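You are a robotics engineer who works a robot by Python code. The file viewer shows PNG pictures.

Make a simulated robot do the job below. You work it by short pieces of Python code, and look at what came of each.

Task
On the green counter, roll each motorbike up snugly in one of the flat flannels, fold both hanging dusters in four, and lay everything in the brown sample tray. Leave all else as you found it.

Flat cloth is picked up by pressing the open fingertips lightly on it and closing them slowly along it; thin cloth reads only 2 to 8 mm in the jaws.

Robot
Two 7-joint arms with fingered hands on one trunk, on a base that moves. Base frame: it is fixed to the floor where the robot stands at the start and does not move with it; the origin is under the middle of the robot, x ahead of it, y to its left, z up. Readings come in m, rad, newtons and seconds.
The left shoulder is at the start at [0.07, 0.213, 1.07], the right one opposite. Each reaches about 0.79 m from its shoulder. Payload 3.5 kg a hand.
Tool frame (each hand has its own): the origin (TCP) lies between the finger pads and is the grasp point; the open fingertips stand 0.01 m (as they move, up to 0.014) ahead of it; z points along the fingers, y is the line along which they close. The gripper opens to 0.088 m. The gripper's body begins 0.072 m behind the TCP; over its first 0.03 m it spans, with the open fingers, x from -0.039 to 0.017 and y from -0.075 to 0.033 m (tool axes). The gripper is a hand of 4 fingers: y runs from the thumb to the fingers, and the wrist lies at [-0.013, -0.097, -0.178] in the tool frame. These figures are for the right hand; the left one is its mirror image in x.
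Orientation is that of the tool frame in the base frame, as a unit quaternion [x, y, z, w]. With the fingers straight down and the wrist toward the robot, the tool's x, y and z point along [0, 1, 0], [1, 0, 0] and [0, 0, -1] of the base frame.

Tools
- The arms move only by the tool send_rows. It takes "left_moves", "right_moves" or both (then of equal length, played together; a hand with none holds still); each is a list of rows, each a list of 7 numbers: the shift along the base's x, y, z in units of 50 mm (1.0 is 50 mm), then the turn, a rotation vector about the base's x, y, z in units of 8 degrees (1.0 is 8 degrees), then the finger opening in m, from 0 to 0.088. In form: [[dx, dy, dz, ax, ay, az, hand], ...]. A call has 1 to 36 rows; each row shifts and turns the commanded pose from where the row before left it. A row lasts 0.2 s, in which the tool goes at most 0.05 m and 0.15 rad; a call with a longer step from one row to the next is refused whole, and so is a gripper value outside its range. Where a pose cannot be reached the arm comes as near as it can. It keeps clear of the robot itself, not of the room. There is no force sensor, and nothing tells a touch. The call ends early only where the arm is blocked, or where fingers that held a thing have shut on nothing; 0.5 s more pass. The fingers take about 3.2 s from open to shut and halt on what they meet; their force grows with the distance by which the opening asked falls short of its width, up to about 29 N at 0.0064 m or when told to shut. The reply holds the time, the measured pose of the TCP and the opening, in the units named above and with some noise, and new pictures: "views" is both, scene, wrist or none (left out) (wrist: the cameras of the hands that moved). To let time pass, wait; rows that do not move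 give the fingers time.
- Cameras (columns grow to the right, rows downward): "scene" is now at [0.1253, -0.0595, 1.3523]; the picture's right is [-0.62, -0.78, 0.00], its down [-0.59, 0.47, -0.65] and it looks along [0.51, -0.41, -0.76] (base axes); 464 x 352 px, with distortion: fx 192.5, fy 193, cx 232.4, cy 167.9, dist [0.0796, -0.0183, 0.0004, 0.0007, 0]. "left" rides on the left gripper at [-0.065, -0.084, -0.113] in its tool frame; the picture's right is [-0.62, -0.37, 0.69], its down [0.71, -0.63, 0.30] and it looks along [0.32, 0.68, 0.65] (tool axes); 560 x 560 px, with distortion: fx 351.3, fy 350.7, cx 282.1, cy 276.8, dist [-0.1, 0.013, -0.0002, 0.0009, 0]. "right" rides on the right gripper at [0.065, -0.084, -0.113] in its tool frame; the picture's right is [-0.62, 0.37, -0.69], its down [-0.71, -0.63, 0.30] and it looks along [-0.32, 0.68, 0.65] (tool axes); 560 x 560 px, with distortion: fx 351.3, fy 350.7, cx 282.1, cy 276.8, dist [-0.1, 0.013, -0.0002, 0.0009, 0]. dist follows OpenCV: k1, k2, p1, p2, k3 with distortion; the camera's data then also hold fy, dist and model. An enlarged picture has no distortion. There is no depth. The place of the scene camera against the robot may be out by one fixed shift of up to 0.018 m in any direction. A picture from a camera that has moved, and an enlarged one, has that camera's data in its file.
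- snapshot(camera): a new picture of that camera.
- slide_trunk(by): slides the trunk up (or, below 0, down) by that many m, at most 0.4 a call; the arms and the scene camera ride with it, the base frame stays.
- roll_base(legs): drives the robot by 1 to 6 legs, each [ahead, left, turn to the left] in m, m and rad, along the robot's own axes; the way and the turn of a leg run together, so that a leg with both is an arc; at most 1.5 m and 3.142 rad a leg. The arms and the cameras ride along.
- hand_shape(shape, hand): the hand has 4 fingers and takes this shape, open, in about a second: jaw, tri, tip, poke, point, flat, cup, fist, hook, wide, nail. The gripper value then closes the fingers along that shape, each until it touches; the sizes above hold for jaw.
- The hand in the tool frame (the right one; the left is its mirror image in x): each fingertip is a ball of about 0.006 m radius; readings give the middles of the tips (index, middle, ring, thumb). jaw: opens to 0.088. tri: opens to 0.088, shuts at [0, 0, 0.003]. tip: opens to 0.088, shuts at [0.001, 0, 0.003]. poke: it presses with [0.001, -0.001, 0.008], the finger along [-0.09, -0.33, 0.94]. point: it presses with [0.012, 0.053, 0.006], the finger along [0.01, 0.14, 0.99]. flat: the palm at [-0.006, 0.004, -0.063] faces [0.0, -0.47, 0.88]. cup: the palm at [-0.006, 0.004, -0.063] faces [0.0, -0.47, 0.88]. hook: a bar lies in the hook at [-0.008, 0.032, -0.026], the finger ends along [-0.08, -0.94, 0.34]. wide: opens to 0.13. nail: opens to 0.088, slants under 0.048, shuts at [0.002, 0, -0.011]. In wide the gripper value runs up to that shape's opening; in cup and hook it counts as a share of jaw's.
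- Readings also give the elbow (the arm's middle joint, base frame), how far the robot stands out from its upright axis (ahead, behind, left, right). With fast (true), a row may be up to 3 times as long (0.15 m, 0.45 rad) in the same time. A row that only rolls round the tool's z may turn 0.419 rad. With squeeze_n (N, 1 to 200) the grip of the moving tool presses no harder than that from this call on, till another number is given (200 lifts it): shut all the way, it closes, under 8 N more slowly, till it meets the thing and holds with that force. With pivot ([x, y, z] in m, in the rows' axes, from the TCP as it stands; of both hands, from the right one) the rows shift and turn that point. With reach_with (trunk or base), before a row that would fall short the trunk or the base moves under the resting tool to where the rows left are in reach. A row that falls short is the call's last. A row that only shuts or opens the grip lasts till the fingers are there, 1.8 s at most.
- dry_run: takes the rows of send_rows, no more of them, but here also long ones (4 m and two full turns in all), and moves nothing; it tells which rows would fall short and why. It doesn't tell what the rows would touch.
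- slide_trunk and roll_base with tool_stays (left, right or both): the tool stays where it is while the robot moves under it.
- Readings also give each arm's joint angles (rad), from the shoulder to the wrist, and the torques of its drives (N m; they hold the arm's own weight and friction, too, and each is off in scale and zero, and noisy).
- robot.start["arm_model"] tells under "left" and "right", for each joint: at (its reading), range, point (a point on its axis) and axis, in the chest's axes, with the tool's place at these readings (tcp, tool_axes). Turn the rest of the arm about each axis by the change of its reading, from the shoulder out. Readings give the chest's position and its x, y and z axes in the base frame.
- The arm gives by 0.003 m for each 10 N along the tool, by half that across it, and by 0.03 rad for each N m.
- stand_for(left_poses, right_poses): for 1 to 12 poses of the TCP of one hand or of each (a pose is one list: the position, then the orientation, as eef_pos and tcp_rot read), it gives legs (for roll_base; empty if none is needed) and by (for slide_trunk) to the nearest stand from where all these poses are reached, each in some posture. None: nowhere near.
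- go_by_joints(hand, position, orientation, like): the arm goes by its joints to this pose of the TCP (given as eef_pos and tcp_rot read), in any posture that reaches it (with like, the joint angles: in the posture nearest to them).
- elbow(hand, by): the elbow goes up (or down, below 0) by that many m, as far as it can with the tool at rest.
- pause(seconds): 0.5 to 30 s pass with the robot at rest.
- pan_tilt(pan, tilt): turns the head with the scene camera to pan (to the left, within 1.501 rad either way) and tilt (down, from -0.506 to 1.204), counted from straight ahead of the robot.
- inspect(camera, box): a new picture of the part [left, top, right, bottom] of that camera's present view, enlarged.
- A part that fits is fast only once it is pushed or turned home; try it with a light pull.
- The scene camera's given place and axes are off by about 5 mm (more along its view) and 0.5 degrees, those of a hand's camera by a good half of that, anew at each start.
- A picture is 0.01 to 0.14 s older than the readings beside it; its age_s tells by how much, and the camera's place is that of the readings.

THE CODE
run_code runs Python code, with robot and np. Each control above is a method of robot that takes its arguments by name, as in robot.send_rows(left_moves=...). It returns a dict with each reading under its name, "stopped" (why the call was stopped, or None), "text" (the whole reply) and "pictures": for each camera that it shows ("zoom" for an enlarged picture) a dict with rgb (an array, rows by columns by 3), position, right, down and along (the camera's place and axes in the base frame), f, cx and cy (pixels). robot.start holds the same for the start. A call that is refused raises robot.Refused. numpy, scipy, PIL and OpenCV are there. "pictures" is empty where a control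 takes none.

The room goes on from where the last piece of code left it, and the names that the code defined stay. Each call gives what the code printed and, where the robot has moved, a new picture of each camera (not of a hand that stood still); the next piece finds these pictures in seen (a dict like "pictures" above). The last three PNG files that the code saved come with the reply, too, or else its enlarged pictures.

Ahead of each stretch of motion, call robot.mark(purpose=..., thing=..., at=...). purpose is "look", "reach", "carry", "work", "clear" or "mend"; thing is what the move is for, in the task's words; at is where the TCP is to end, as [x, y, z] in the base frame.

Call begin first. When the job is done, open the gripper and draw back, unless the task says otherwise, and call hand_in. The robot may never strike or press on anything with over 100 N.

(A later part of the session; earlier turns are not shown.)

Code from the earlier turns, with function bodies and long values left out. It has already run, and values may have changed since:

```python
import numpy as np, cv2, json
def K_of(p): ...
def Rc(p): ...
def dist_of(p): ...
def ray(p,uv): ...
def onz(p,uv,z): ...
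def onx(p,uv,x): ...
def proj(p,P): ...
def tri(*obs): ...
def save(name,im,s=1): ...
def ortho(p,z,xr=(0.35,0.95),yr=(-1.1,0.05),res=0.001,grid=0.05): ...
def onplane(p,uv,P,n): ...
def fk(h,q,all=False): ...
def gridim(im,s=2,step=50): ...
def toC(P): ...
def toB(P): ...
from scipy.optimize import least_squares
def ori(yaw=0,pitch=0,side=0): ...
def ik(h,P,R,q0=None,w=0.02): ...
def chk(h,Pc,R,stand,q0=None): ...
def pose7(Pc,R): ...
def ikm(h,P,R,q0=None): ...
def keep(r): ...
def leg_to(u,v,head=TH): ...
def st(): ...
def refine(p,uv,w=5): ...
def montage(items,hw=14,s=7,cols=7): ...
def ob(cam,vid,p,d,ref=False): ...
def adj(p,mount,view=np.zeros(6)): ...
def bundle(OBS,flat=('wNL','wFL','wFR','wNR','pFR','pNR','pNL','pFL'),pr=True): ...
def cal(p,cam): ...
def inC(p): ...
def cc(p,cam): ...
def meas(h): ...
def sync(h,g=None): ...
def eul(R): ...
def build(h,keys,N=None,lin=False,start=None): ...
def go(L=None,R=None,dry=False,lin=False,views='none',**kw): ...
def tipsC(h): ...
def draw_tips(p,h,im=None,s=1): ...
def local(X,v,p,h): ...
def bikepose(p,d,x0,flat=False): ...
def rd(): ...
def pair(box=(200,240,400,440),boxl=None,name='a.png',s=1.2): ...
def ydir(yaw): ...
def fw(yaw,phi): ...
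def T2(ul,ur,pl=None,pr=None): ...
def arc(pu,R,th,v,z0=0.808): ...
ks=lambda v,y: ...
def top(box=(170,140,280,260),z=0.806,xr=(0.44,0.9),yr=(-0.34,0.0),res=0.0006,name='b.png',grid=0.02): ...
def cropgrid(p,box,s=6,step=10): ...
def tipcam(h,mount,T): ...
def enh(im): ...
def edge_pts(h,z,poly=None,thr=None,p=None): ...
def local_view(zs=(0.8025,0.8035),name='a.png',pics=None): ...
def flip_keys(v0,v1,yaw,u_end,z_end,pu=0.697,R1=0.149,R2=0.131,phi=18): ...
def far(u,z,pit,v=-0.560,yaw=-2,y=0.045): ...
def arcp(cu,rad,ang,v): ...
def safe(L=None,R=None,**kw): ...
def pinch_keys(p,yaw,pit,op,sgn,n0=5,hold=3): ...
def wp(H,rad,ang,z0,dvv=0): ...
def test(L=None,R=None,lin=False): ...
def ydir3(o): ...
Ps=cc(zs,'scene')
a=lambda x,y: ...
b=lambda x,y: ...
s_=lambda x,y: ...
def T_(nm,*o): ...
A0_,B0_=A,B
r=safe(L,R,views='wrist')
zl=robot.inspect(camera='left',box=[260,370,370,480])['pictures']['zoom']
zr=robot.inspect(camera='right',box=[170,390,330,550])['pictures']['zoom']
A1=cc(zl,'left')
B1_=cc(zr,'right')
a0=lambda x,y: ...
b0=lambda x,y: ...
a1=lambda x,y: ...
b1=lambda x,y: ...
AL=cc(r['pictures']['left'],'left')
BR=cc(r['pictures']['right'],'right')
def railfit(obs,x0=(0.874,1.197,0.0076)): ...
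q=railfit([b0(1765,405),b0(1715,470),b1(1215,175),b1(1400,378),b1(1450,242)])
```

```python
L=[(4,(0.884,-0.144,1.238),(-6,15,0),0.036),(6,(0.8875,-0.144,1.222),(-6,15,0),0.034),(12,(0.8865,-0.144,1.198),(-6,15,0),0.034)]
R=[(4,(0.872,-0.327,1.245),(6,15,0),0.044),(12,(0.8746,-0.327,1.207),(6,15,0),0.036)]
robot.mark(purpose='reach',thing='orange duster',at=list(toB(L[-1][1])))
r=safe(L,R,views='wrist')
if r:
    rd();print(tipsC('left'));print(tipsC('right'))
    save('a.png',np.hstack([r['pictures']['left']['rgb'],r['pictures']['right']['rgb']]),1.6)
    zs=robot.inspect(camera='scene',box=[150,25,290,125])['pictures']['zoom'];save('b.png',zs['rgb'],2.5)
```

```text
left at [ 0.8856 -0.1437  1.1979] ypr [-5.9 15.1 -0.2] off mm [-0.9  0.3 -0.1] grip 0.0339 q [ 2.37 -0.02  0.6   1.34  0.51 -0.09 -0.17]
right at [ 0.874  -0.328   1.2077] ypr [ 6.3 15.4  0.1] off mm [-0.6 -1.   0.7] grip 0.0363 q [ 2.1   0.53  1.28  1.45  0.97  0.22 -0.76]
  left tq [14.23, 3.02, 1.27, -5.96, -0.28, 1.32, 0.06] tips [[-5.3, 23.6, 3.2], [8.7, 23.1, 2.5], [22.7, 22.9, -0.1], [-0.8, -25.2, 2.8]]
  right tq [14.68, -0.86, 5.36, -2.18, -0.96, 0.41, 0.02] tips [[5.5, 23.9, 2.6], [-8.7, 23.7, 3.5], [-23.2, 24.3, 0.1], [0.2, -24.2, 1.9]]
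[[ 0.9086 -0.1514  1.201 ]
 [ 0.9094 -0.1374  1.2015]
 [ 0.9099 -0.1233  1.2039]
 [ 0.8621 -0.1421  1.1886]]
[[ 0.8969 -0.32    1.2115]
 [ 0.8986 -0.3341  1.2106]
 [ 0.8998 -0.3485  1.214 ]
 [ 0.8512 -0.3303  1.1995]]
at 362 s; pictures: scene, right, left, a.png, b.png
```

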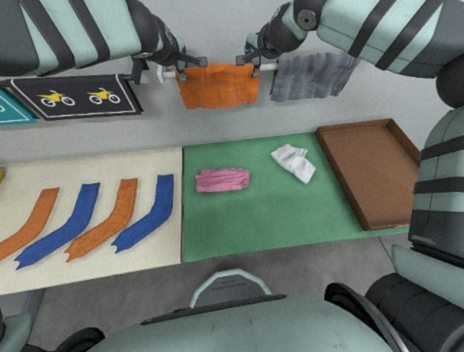

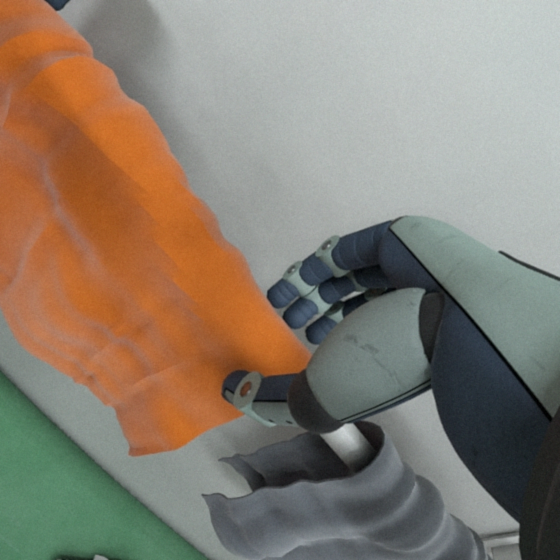

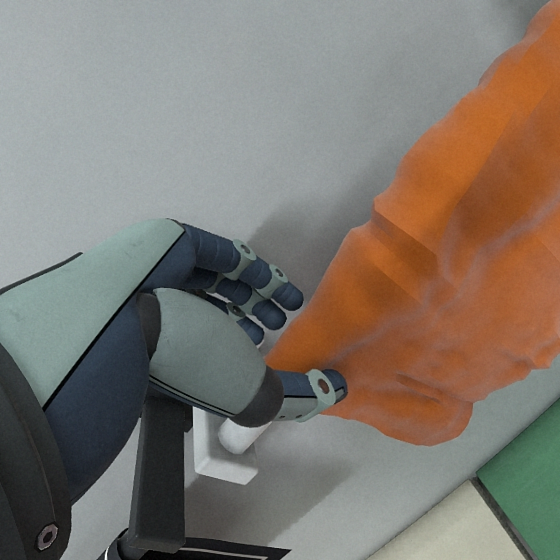

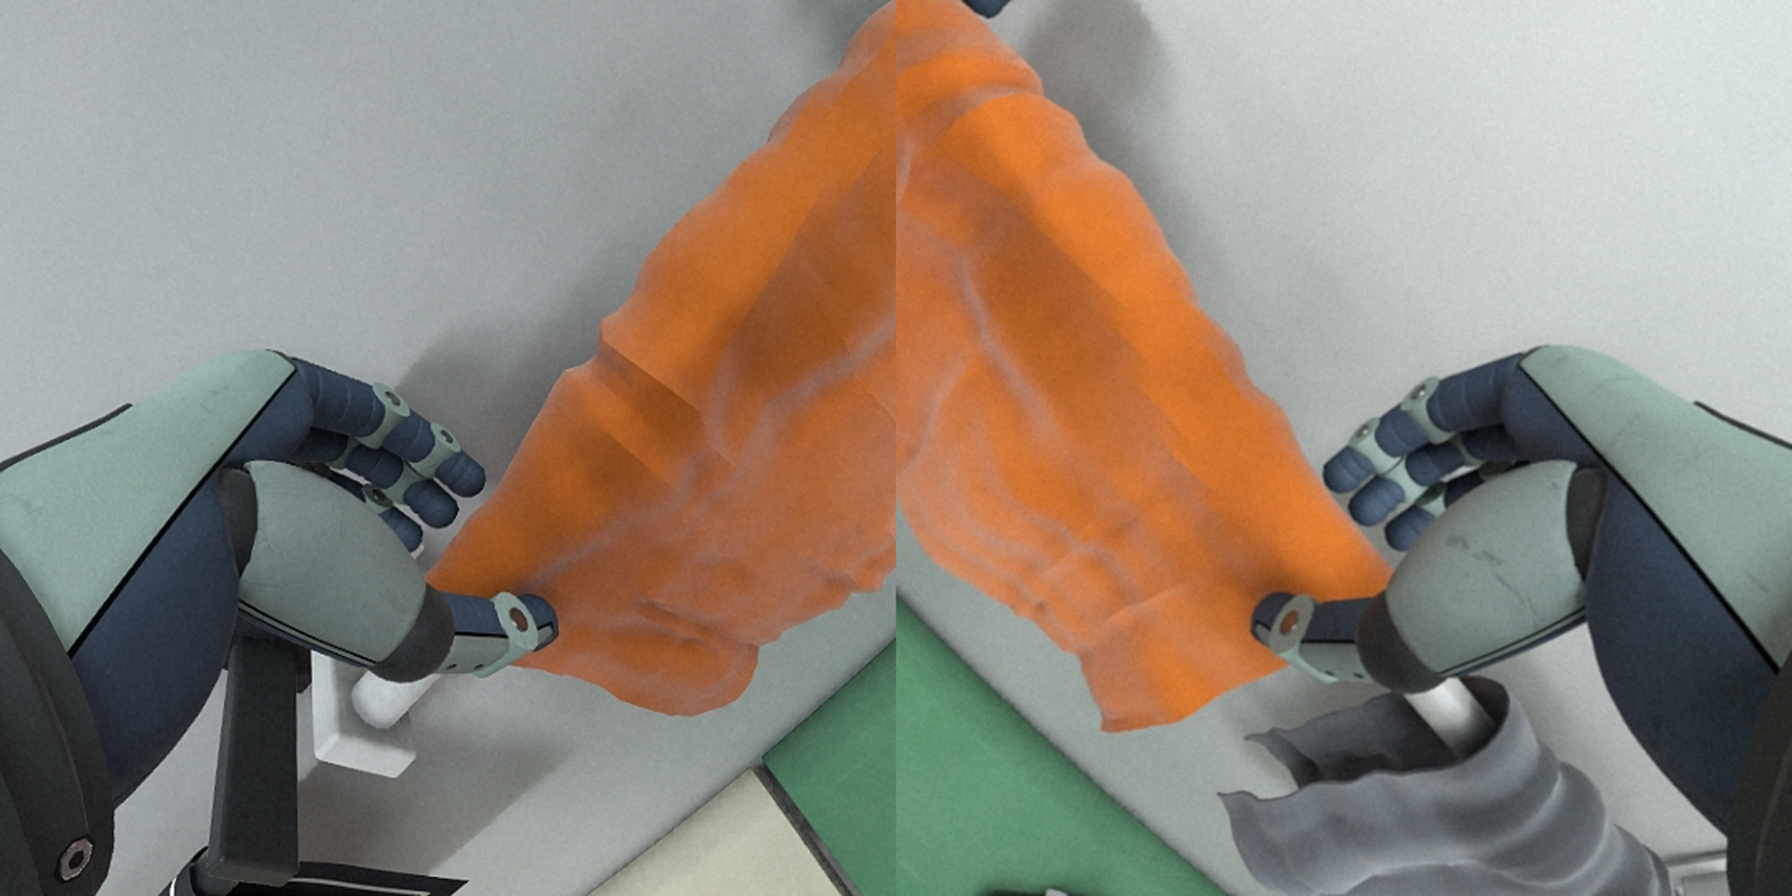

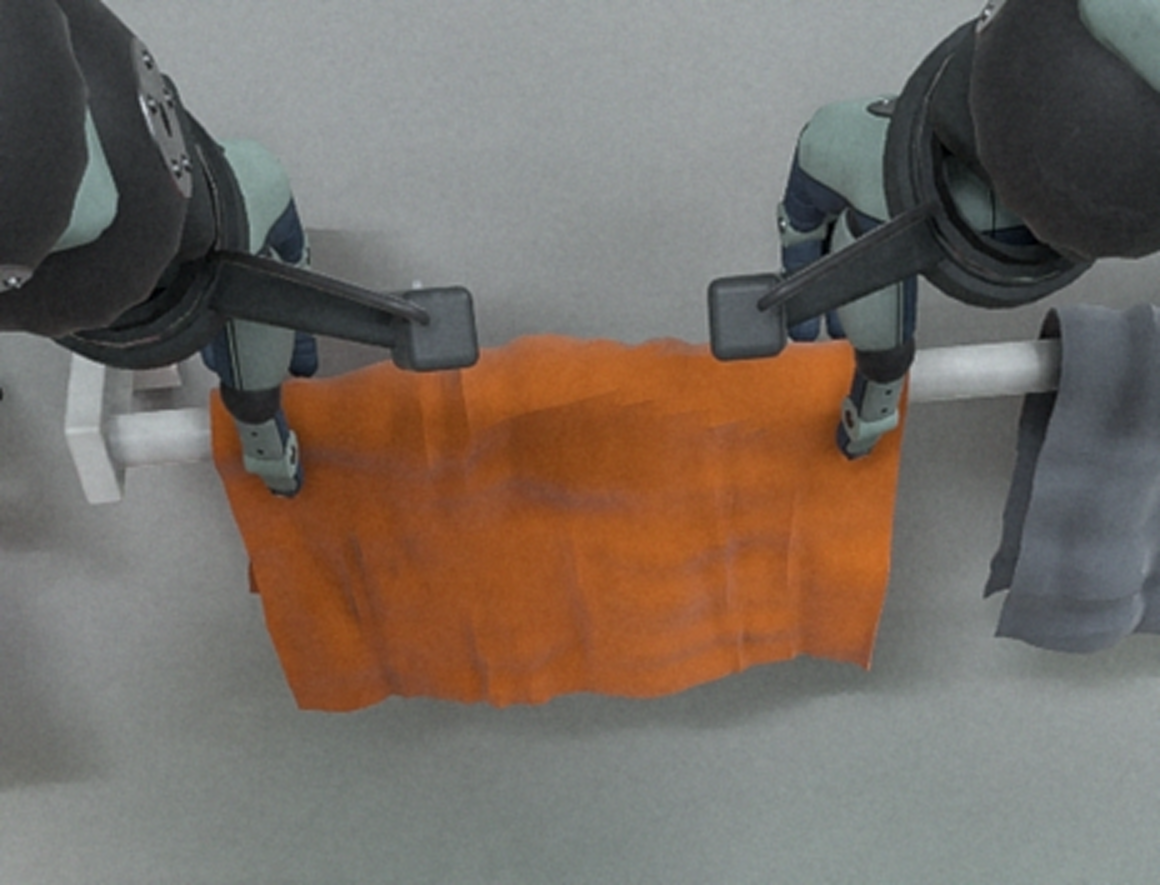

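```python
Ps2=cc(zs,'scene');nx=np.array([1,0,0])
for nm,P_,uv,u_ in (('FL before',Ps,(240,645),0.86),('FL',Ps2,(298,708),0.86),('BL',Ps2,(250,592),0.889),('FR before',Ps,(833,636),0.854),('FR',Ps2,(870,668),0.854),('BR before',Ps,(876,568),0.884)):
    print(nm,np.round(onplane(P_,np.array(uv)/2.5,[u_,0,0],nx),4))
AL2=cc(r['pictures']['left'],'left');BR2=cc(r['pictures']['right'],'right')
T_('FL',(Ps2,np.array((298,708))/2.5),(AL2,np.array((690,715))/1.6));T_('FR',(Ps2,np.array((870,668))/2.5),(BR2,np.array((1103-896,730))/1.6))
```

```text
FL before [ 0.86   -0.1052  1.1074]
FL [ 0.86   -0.1241  1.0955]
BL [ 0.889  -0.1129  1.1275]
FR before [ 0.854  -0.333   1.0894]
FR [ 0.854  -0.3477  1.0929]
BR before [ 0.884 -0.356  1.096]
FL [ 0.8755 -0.124   1.0812] [2.6 2.6]
FR [ 0.8539 -0.3473  1.0928] [0.4 0.4]
at 362 s; pictures: none, as the robot has not moved
```

```python
z1_=robot.inspect(camera='scene',box=[165,72,205,116])['pictures']['zoom'];save('b.png',z1_['rgb'],2.2)
z2_=robot.inspect(camera='scene',box=[240,66,290,112])['pictures']['zoom'];save('c.png',z2_['rgb'],2.2)
zl=robot.inspect(camera='left',box=[290,330,490,480])['pictures']['zoom'];save('a.png',zl['rgb'],1.6)
```

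```text
at 362 s; pictures: b.png, c.png, a.png
```

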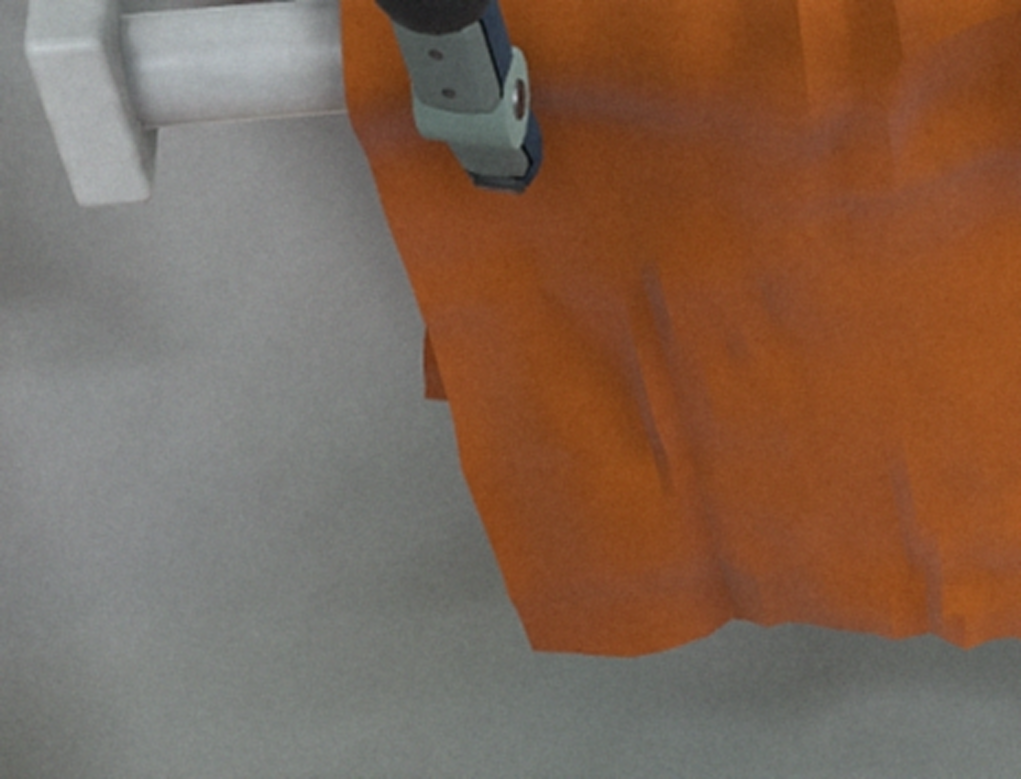

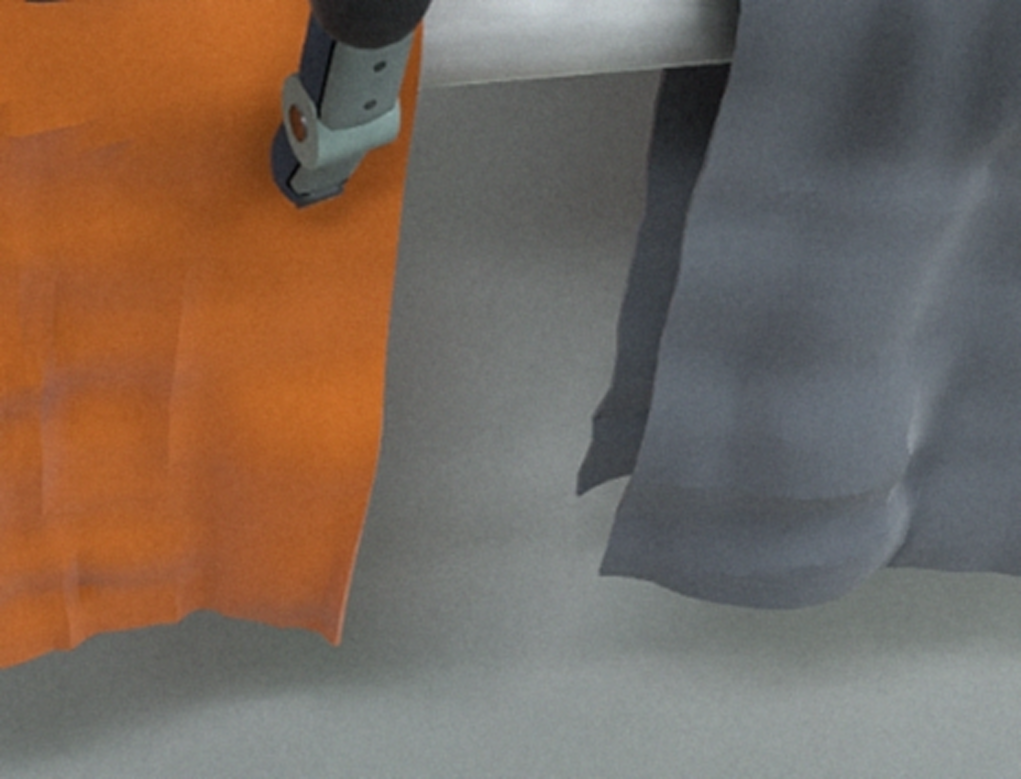

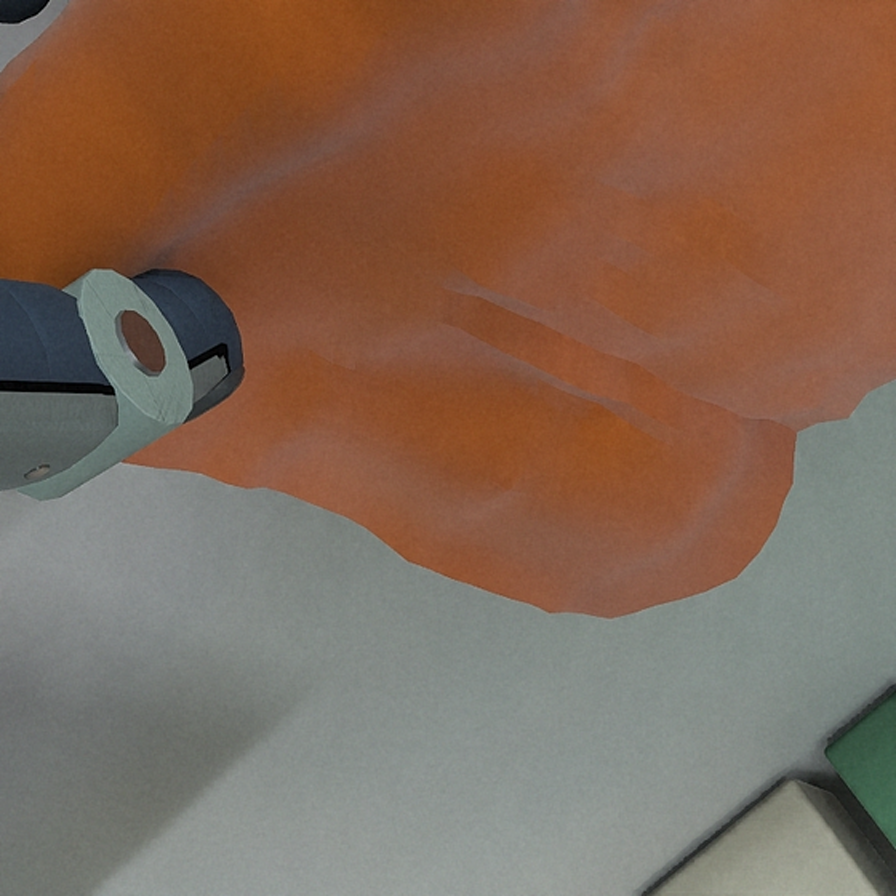

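```python
L=[(4,(0.8762,-0.144,1.2025),(-6,15,0),0.015),(6,(0.8762,-0.144,1.2035),(-6,15,0),0.0),(16,(0.8725,-0.144,1.221),(-6,15,0),0.0),(18,(0.872,-0.144,1.223),(-6,15,0),0.0)]
R=[(4,(0.8746,-0.327,1.207),(6,15,0),0.015),(6,(0.8746,-0.327,1.208),(6,15,0),0.0),(16,(0.871,-0.327,1.227),(6,15,0),0.0),(18,(0.8705,-0.327,1.229),(6,15,0),0.0)]
robot.mark(purpose='reach',thing='orange duster: top fold',at=list(toB(L[-1][1])))
r=safe(L,R,views='wrist',lin=True,squeeze_n=8)
if r:
    rd();pair(box=(180,230,380,430),s=1.5)
    zs=robot.inspect(camera='scene',box=[150,25,290,125])['pictures']['zoom'];save('b.png',zs['rgb'],2.5)
```

```text
left at [ 0.8717 -0.1447  1.2234] ypr [-5.9 15.2 -0.1] off mm [-0.3 -0.7  0.4] grip 0.0021 q [ 2.43  0.01  0.64  1.38  0.56 -0.11 -0.18]
right at [ 0.8701 -0.3284  1.2294] ypr [ 6.3 15.4  0.1] off mm [-0.4 -1.4  0.4] grip 0.009 q [ 2.14  0.52  1.29  1.43  1.01  0.18 -0.76]
  left tq [13.47, 1.8, 1.79, -4.94, -0.12, 0.57, 0.09] tips [[-5.4, 3.6, 3.2], [8.8, 3.7, 3.7], [23.1, -0.7, 0.6], [0.2, -8.9, 2.0]]
  right tq [15.02, -1.62, 5.2, -2.61, -0.85, 0.39, 0.03] tips [[5.6, 7.8, 3.2], [-8.7, 8.5, 2.5], [-22.6, 5.4, -0.3], [1.8, -4.2, 0.1]]
at 368 s; pictures: scene, right, left, a.png, b.png
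```

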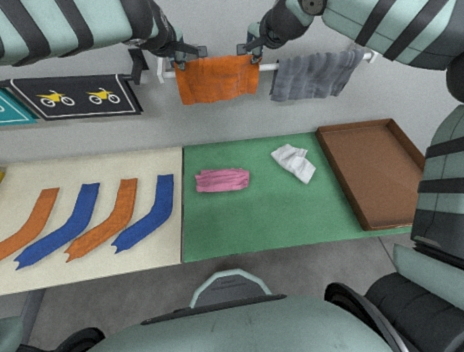

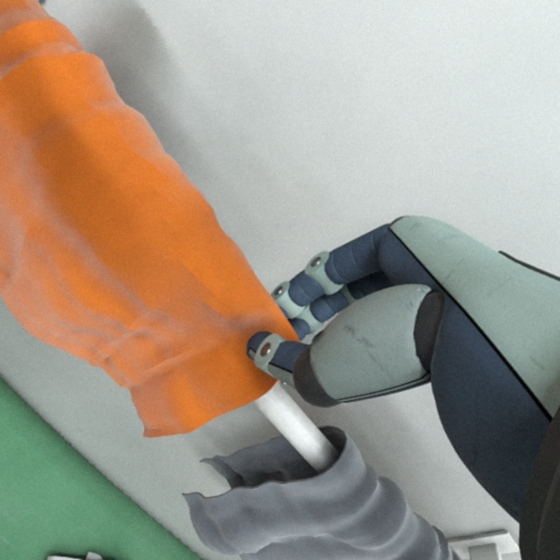

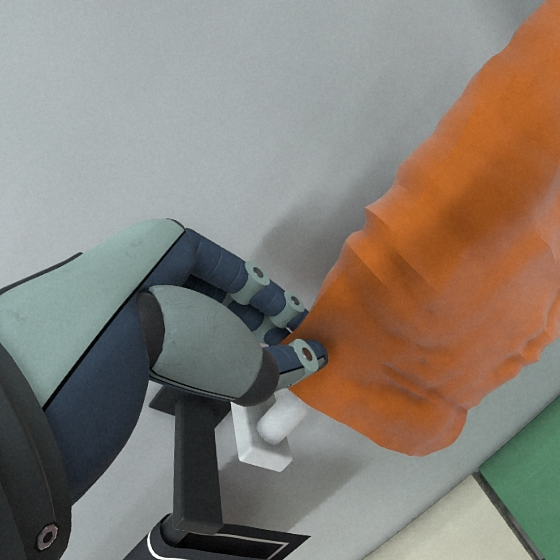

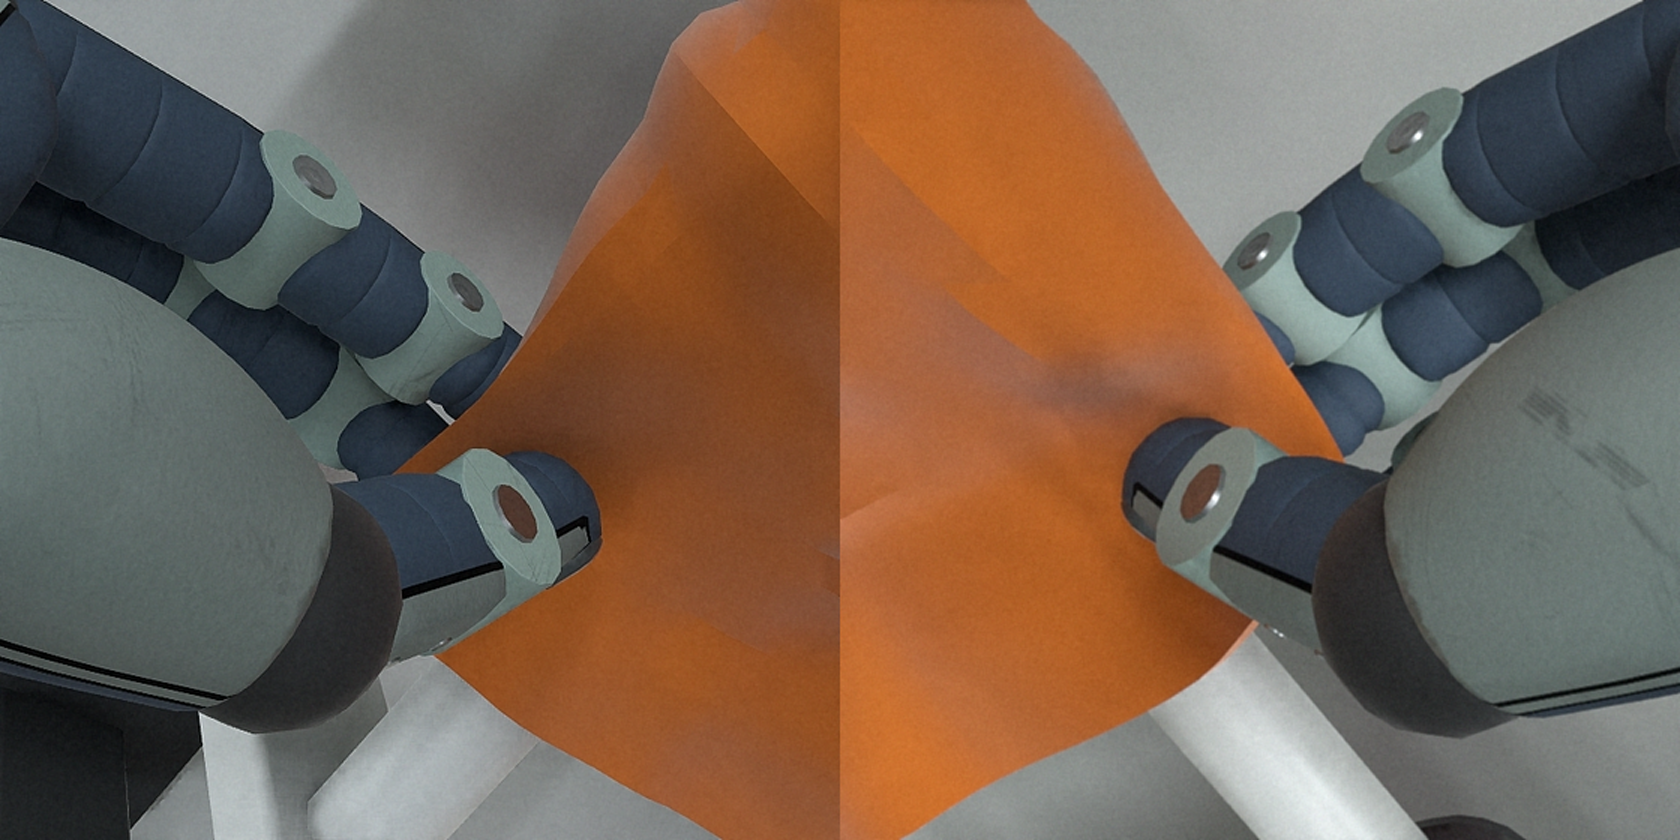

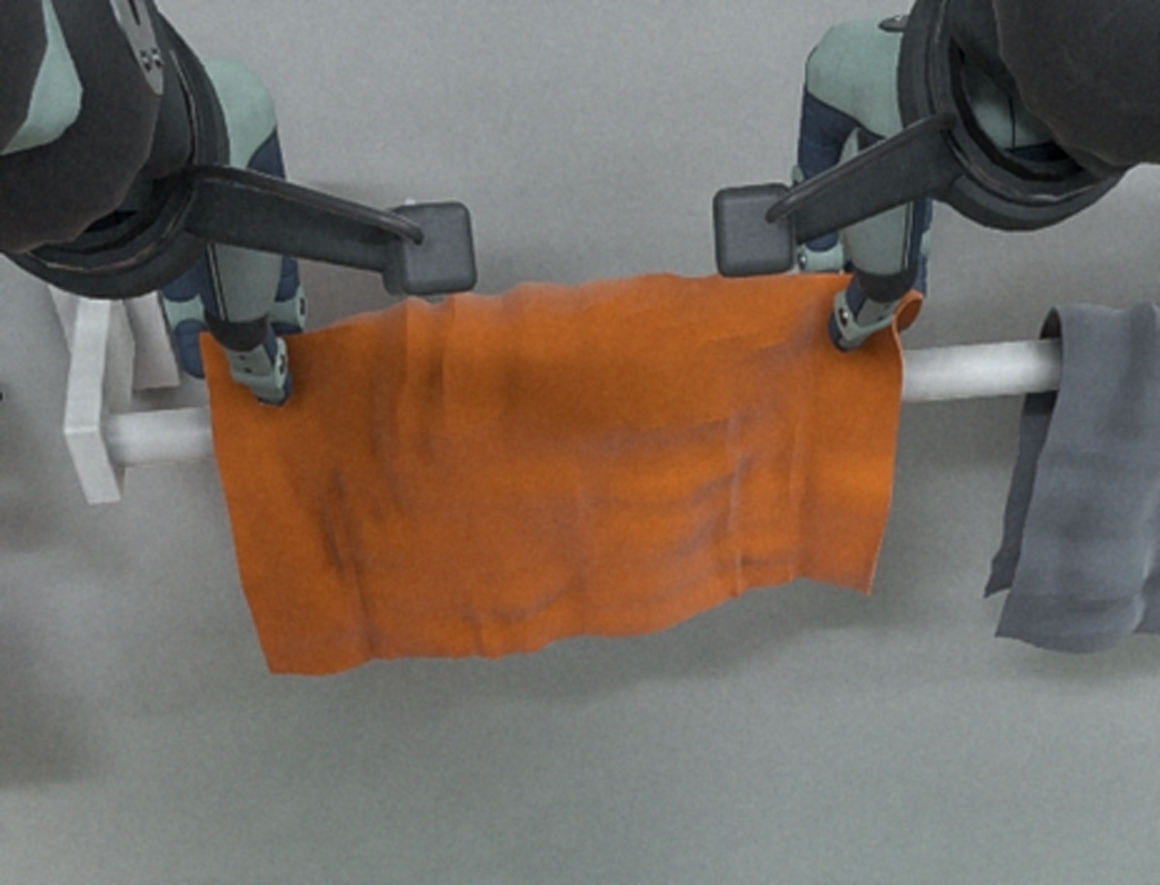

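```python
L=[(4,(0.858,-0.141,1.275),(-6,15,0),0.0),(9,(0.785,-0.139,1.292),(-7,14,0),0.0),(14,(0.715,-0.138,1.22),(-9,8,0),0.0),(21,(0.665,-0.137,1.04),(-12,2,0),0.0)]
R=[(4,(0.858,-0.329,1.277),(6,15,0),0.0),(9,(0.785,-0.330,1.291),(7,14,0),0.0),(14,(0.715,-0.331,1.216),(9,8,0),0.0),(21,(0.665,-0.331,1.034),(12,2,0),0.0)]
robot.mark(purpose='carry',thing='orange duster',at=list(toB(L[-1][1])))
r=safe(L,R,views='wrist',squeeze_n=10)
if r:
    rd();save('a.png',np.hstack([r['pictures']['left']['rgb'],r['pictures']['right']['rgb']]),1.6)
    zs=robot.inspect(camera='scene',box=[160,130,300,230])['pictures']['zoom'];save('b.png',zs['rgb'],2.5)
```

```text
left at [ 0.6636 -0.1373  1.0404] ypr [-11.9   1.9  -0.3] off mm [-1.4 -0.3  0.4] grip 0.0009 q [2.41 0.06 0.68 2.22 0.59 0.37 0.15]
right at [ 0.6648 -0.3328  1.0344] ypr [12.1  2.1  0.2] off mm [-0.2 -1.8  0.4] grip 0.0078 q [ 2.05  0.78  1.06  2.31  1.    0.52 -0.35]
  left tq [10.55, 1.47, 1.69, -1.62, 0.18, 0.61, 0.1] tips [[-4.7, 2.7, 3.0], [8.8, 3.1, 2.9], [22.6, -1.9, -0.8], [0.2, -8.9, 2.0]]
  right tq [11.44, -1.95, 4.97, -1.49, -0.35, 0.32, -0.02] tips [[5.6, 7.8, 3.2], [-8.9, 9.1, 3.3], [-22.6, 5.4, -0.3], [1.8, -4.2, 0.1]]
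at 373 s; pictures: scene, right, left, a.png, b.png
```

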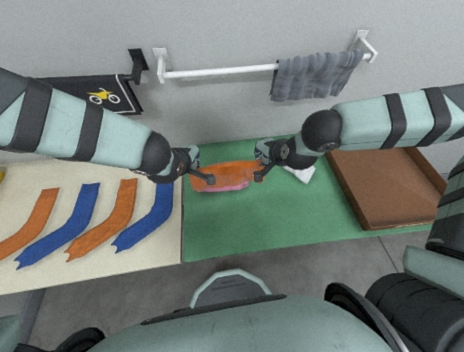

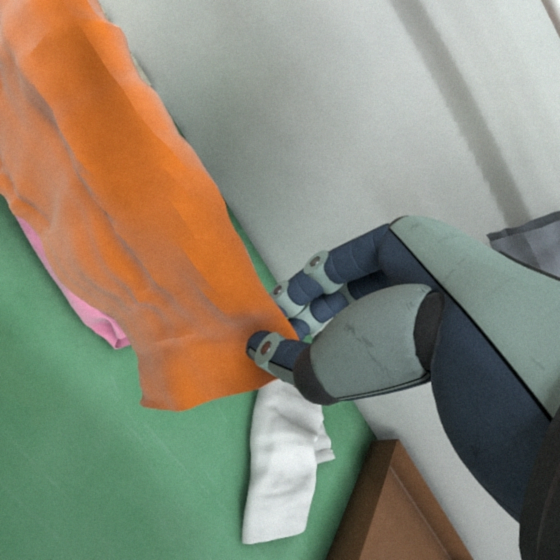

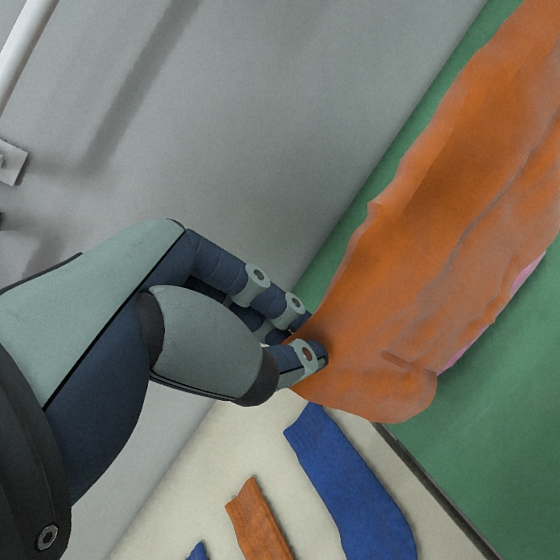

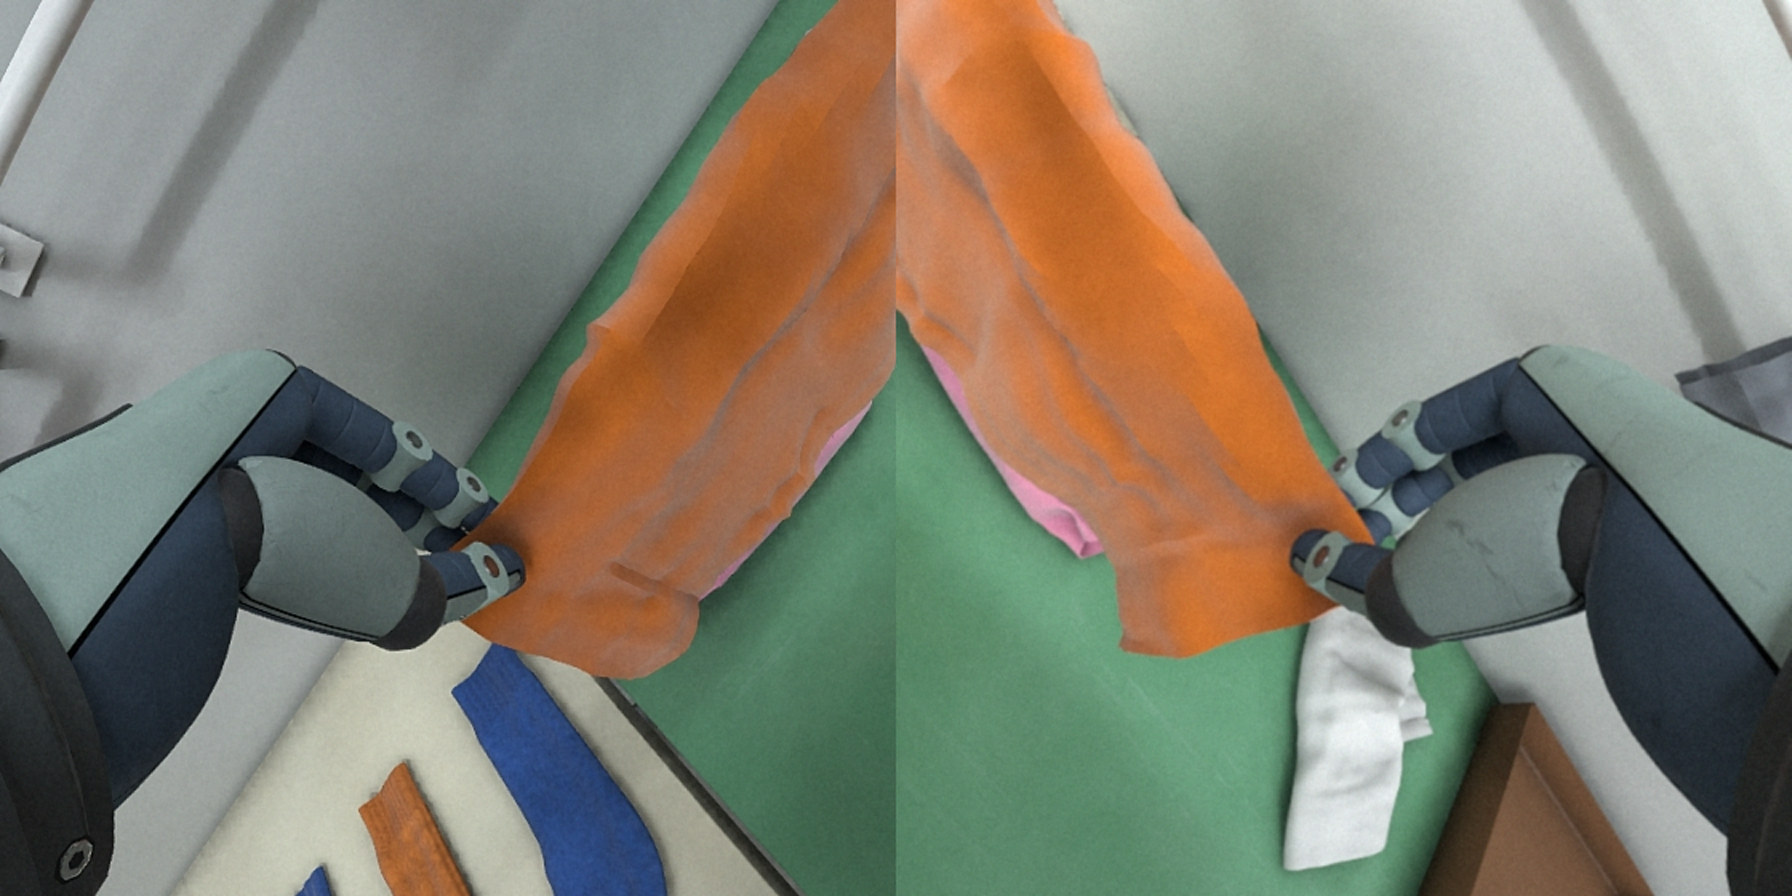

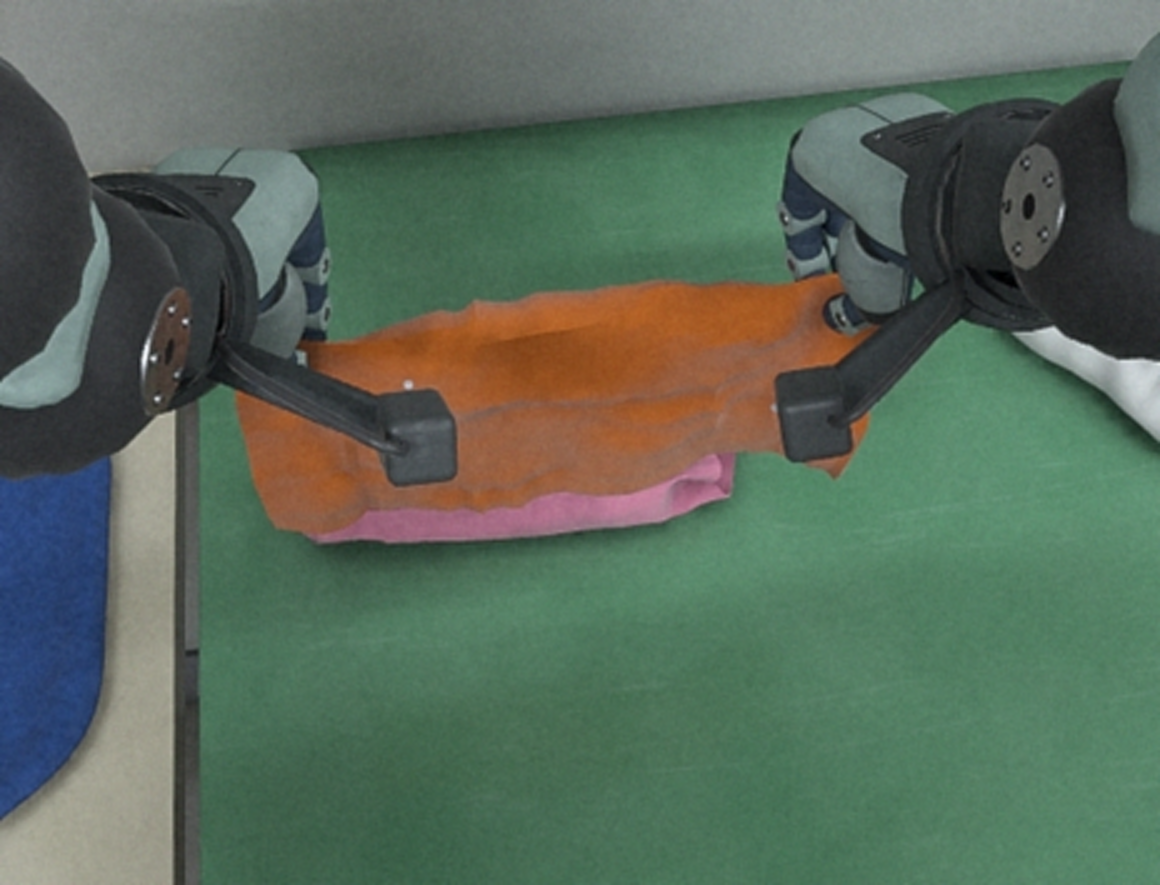

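```python
L=[(5,(0.660,-0.137,0.945),(-12,10,0),0.0),(9,(0.622,-0.137,0.908),(-14,12,0),0.0),(13,(0.572,-0.137,0.864),(-16,12,0),0.0),(18,(0.528,-0.137,0.820),(-16,10,0),0.0)]
R=[(5,(0.660,-0.333,0.939),(12,10,0),0.0),(9,(0.624,-0.333,0.903),(14,12,0),0.0),(13,(0.577,-0.333,0.862),(16,12,0),0.0),(18,(0.536,-0.333,0.822),(16,10,0),0.0)]
print(test(L,R))
robot.mark(purpose='work',thing='orange duster: first fold, laid on the counter',at=list(toB(L[-1][1])))
r=safe(L,R,views='wrist')
if r:
    rd();save('a.png',np.hstack([r['pictures']['left']['rgb'],r['pictures']['right']['rgb']]),1.6)
    zs=top(box=(165,170,290,275),z=0.808,xr=(0.46,0.74),yr=(-0.40,-0.06),res=0.0004)
```

```text
every row is in reach
left at [ 0.5269 -0.1374  0.8208] ypr [-16.1  10.2  -0.3] off mm [-1.1 -0.4  0.8] grip 0.0009 q [ 1.25  0.2   0.82  2.14  0.94  1.51 -0.06]
right at [ 0.5359 -0.3344  0.8225] ypr [16.2 10.1 -0.1] off mm [-0.1 -1.4  0.5] grip 0.0078 q [ 1.    0.78  0.6   2.2  -1.27  0.94 -2.34]
  left tq [9.31, 0.15, 2.79, 4.0, 0.08, 0.53, -0.01] tips [[-4.7, 2.7, 3.0], [8.8, 3.1, 2.9], [22.6, -1.9, -0.8], [-1.1, -9.0, 1.4]]
  right tq [6.43, 2.95, 1.5, 3.21, -0.82, -0.32, -0.03] tips [[5.6, 7.8, 3.2], [-8.9, 9.1, 3.3], [-22.6, 5.4, -0.3], [1.8, -4.2, 0.1]]
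at 378 s; pictures: scene, right, left, a.png, b.png
```

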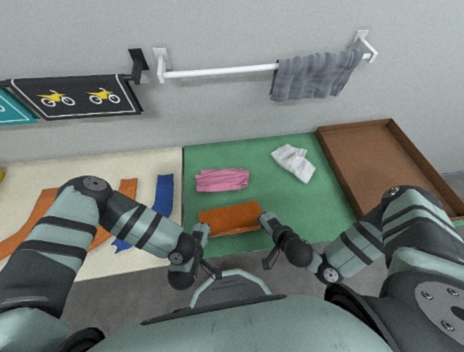

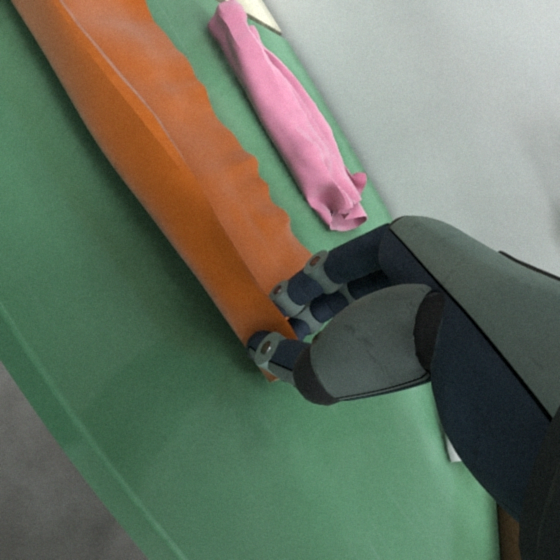

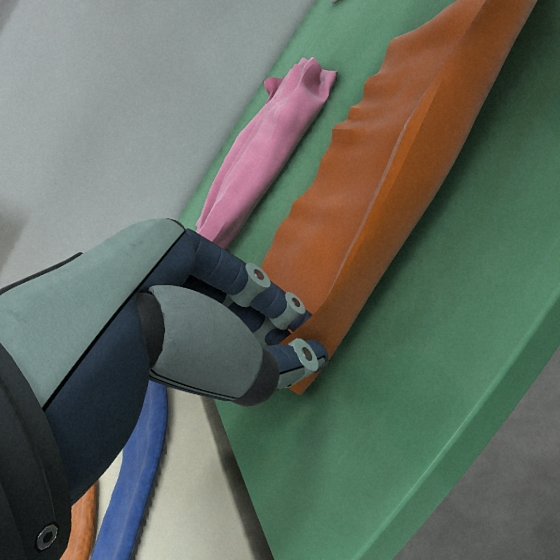

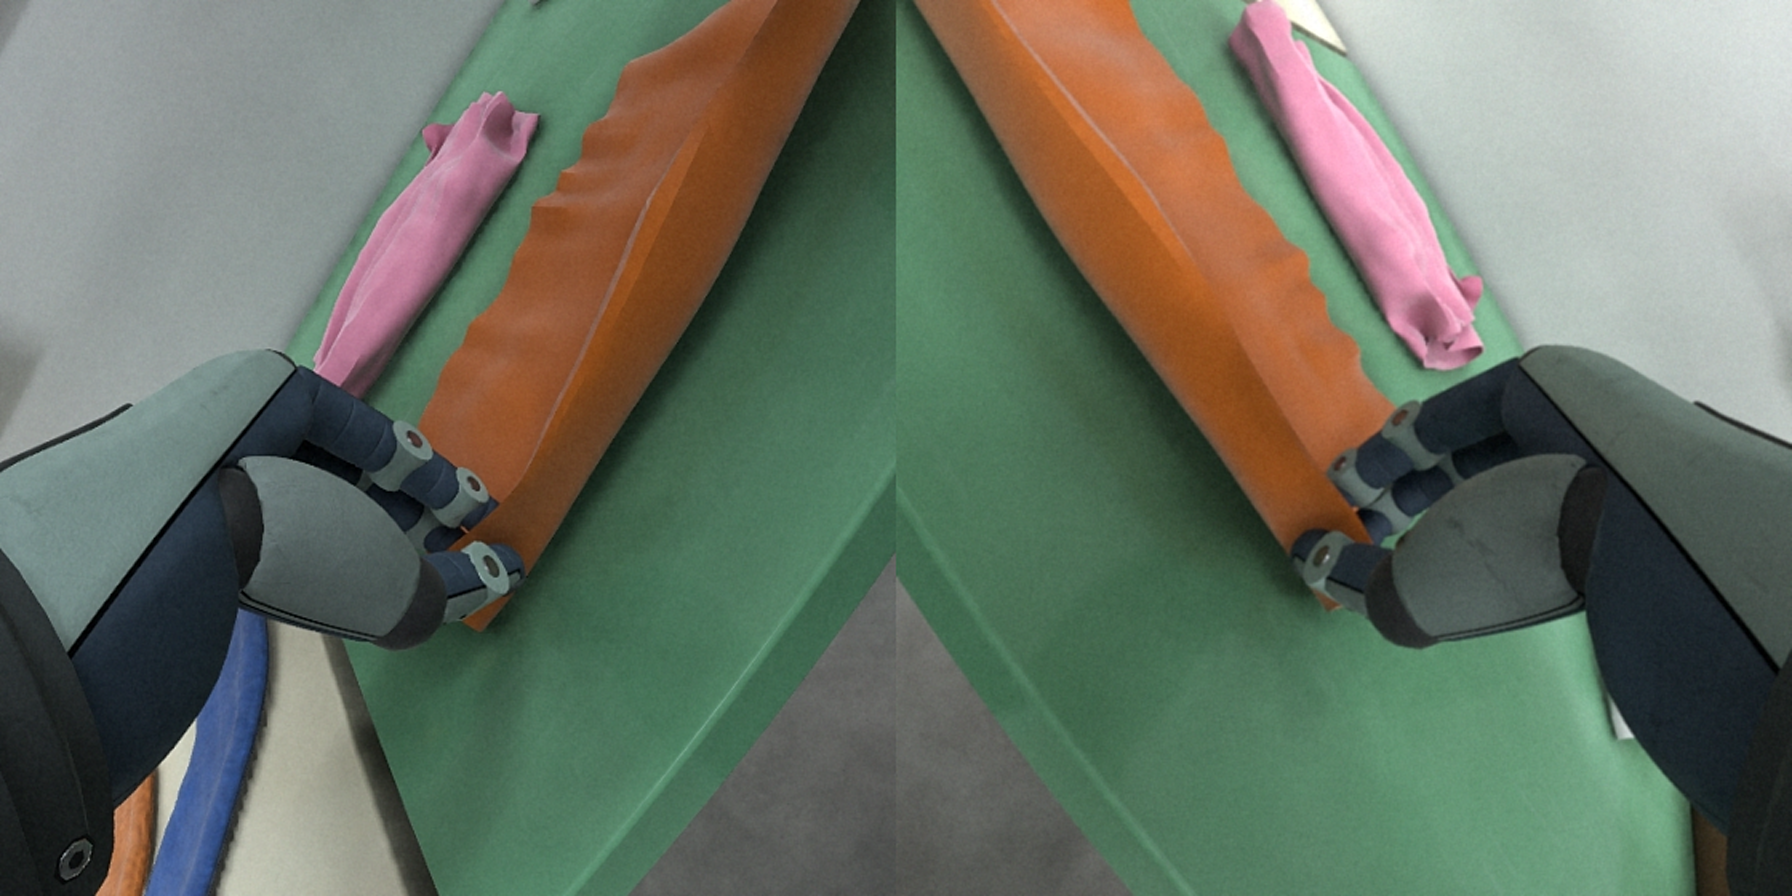

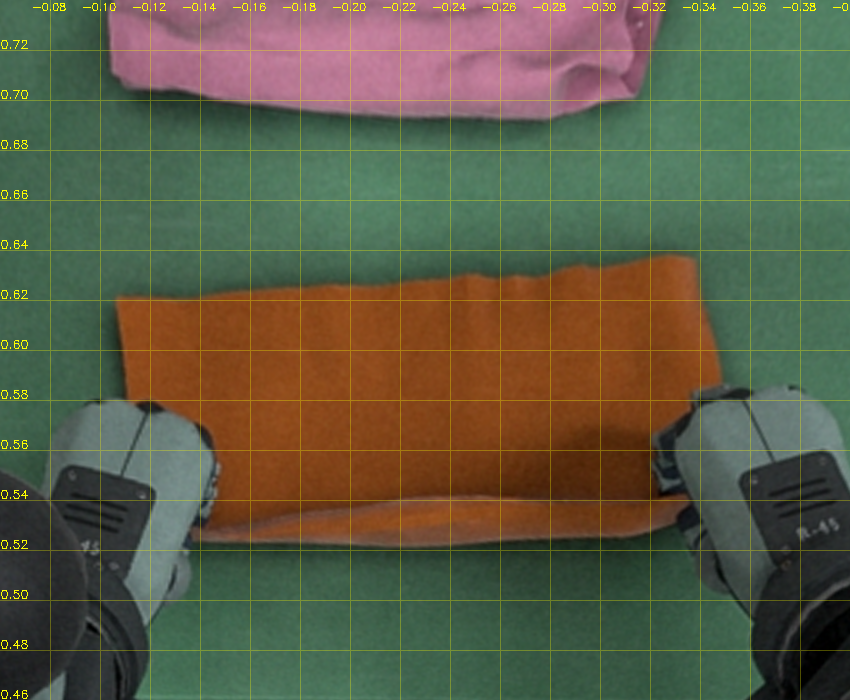

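```python
L=[(2,(0.524,-0.137,0.817),(-16,8,0),0.006),(7,(0.510,-0.134,0.818),(-18,3,0),0.032),(12,(0.515,-0.125,0.868),(-28,0,0),0.034)]
R=[(2,(0.532,-0.333,0.819),(16,8,0),0.012),(7,(0.517,-0.336,0.820),(18,3,0),0.034),(12,(0.525,-0.345,0.868),(28,0,0),0.034)]
robot.mark(purpose='clear',thing='orange duster',at=list(toB(L[-1][1])))
r=safe(L,R,views='wrist')
if r:
    st();save('a.png',np.hstack([r['pictures']['left']['rgb'],r['pictures']['right']['rgb']]),1.6)
    zs=top(box=(165,170,290,275),z=0.808,xr=(0.46,0.74),yr=(-0.40,-0.06),res=0.0004)
```

```text
left at [ 0.5142 -0.1254  0.8692] ypr [-27.9   0.1  -0.2] off mm [-0.8 -0.4  1.2] grip 0.0345 q [ 1.7   0.09  0.59  2.37  0.55  1.16 -0.21]
right at [ 0.5248 -0.3465  0.8692] ypr [27.9  0.1  0.3] off mm [-0.2 -1.5  1.2] grip 0.0324 q [ 1.55  0.98  0.48  2.41 -0.29  0.9  -1.7 ]
left C [ 0.5142 -0.1254  0.8692] yaw/side/pitch [-27.9  -0.2   0.1] grip 0.0345 q [ 1.7   0.09  0.59  2.37  0.55  1.16 -0.21] elb [0.58 0.04 1.27]
right C [ 0.5248 -0.3465  0.8692] yaw/side/pitch [27.9  0.3  0.1] grip 0.0324 q [ 1.55  0.98  0.48  2.41 -0.29  0.9  -1.7 ] elb [ 0.46 -0.63  1.23]
t 381.1 chest [ 0.2157 -0.1856  1.2571] base [0.1933, -0.2026, -0.094] out [0.43, 0.26, 0.3, 0.53]
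at 381 s; pictures: scene, right, left, a.png, b.png
```

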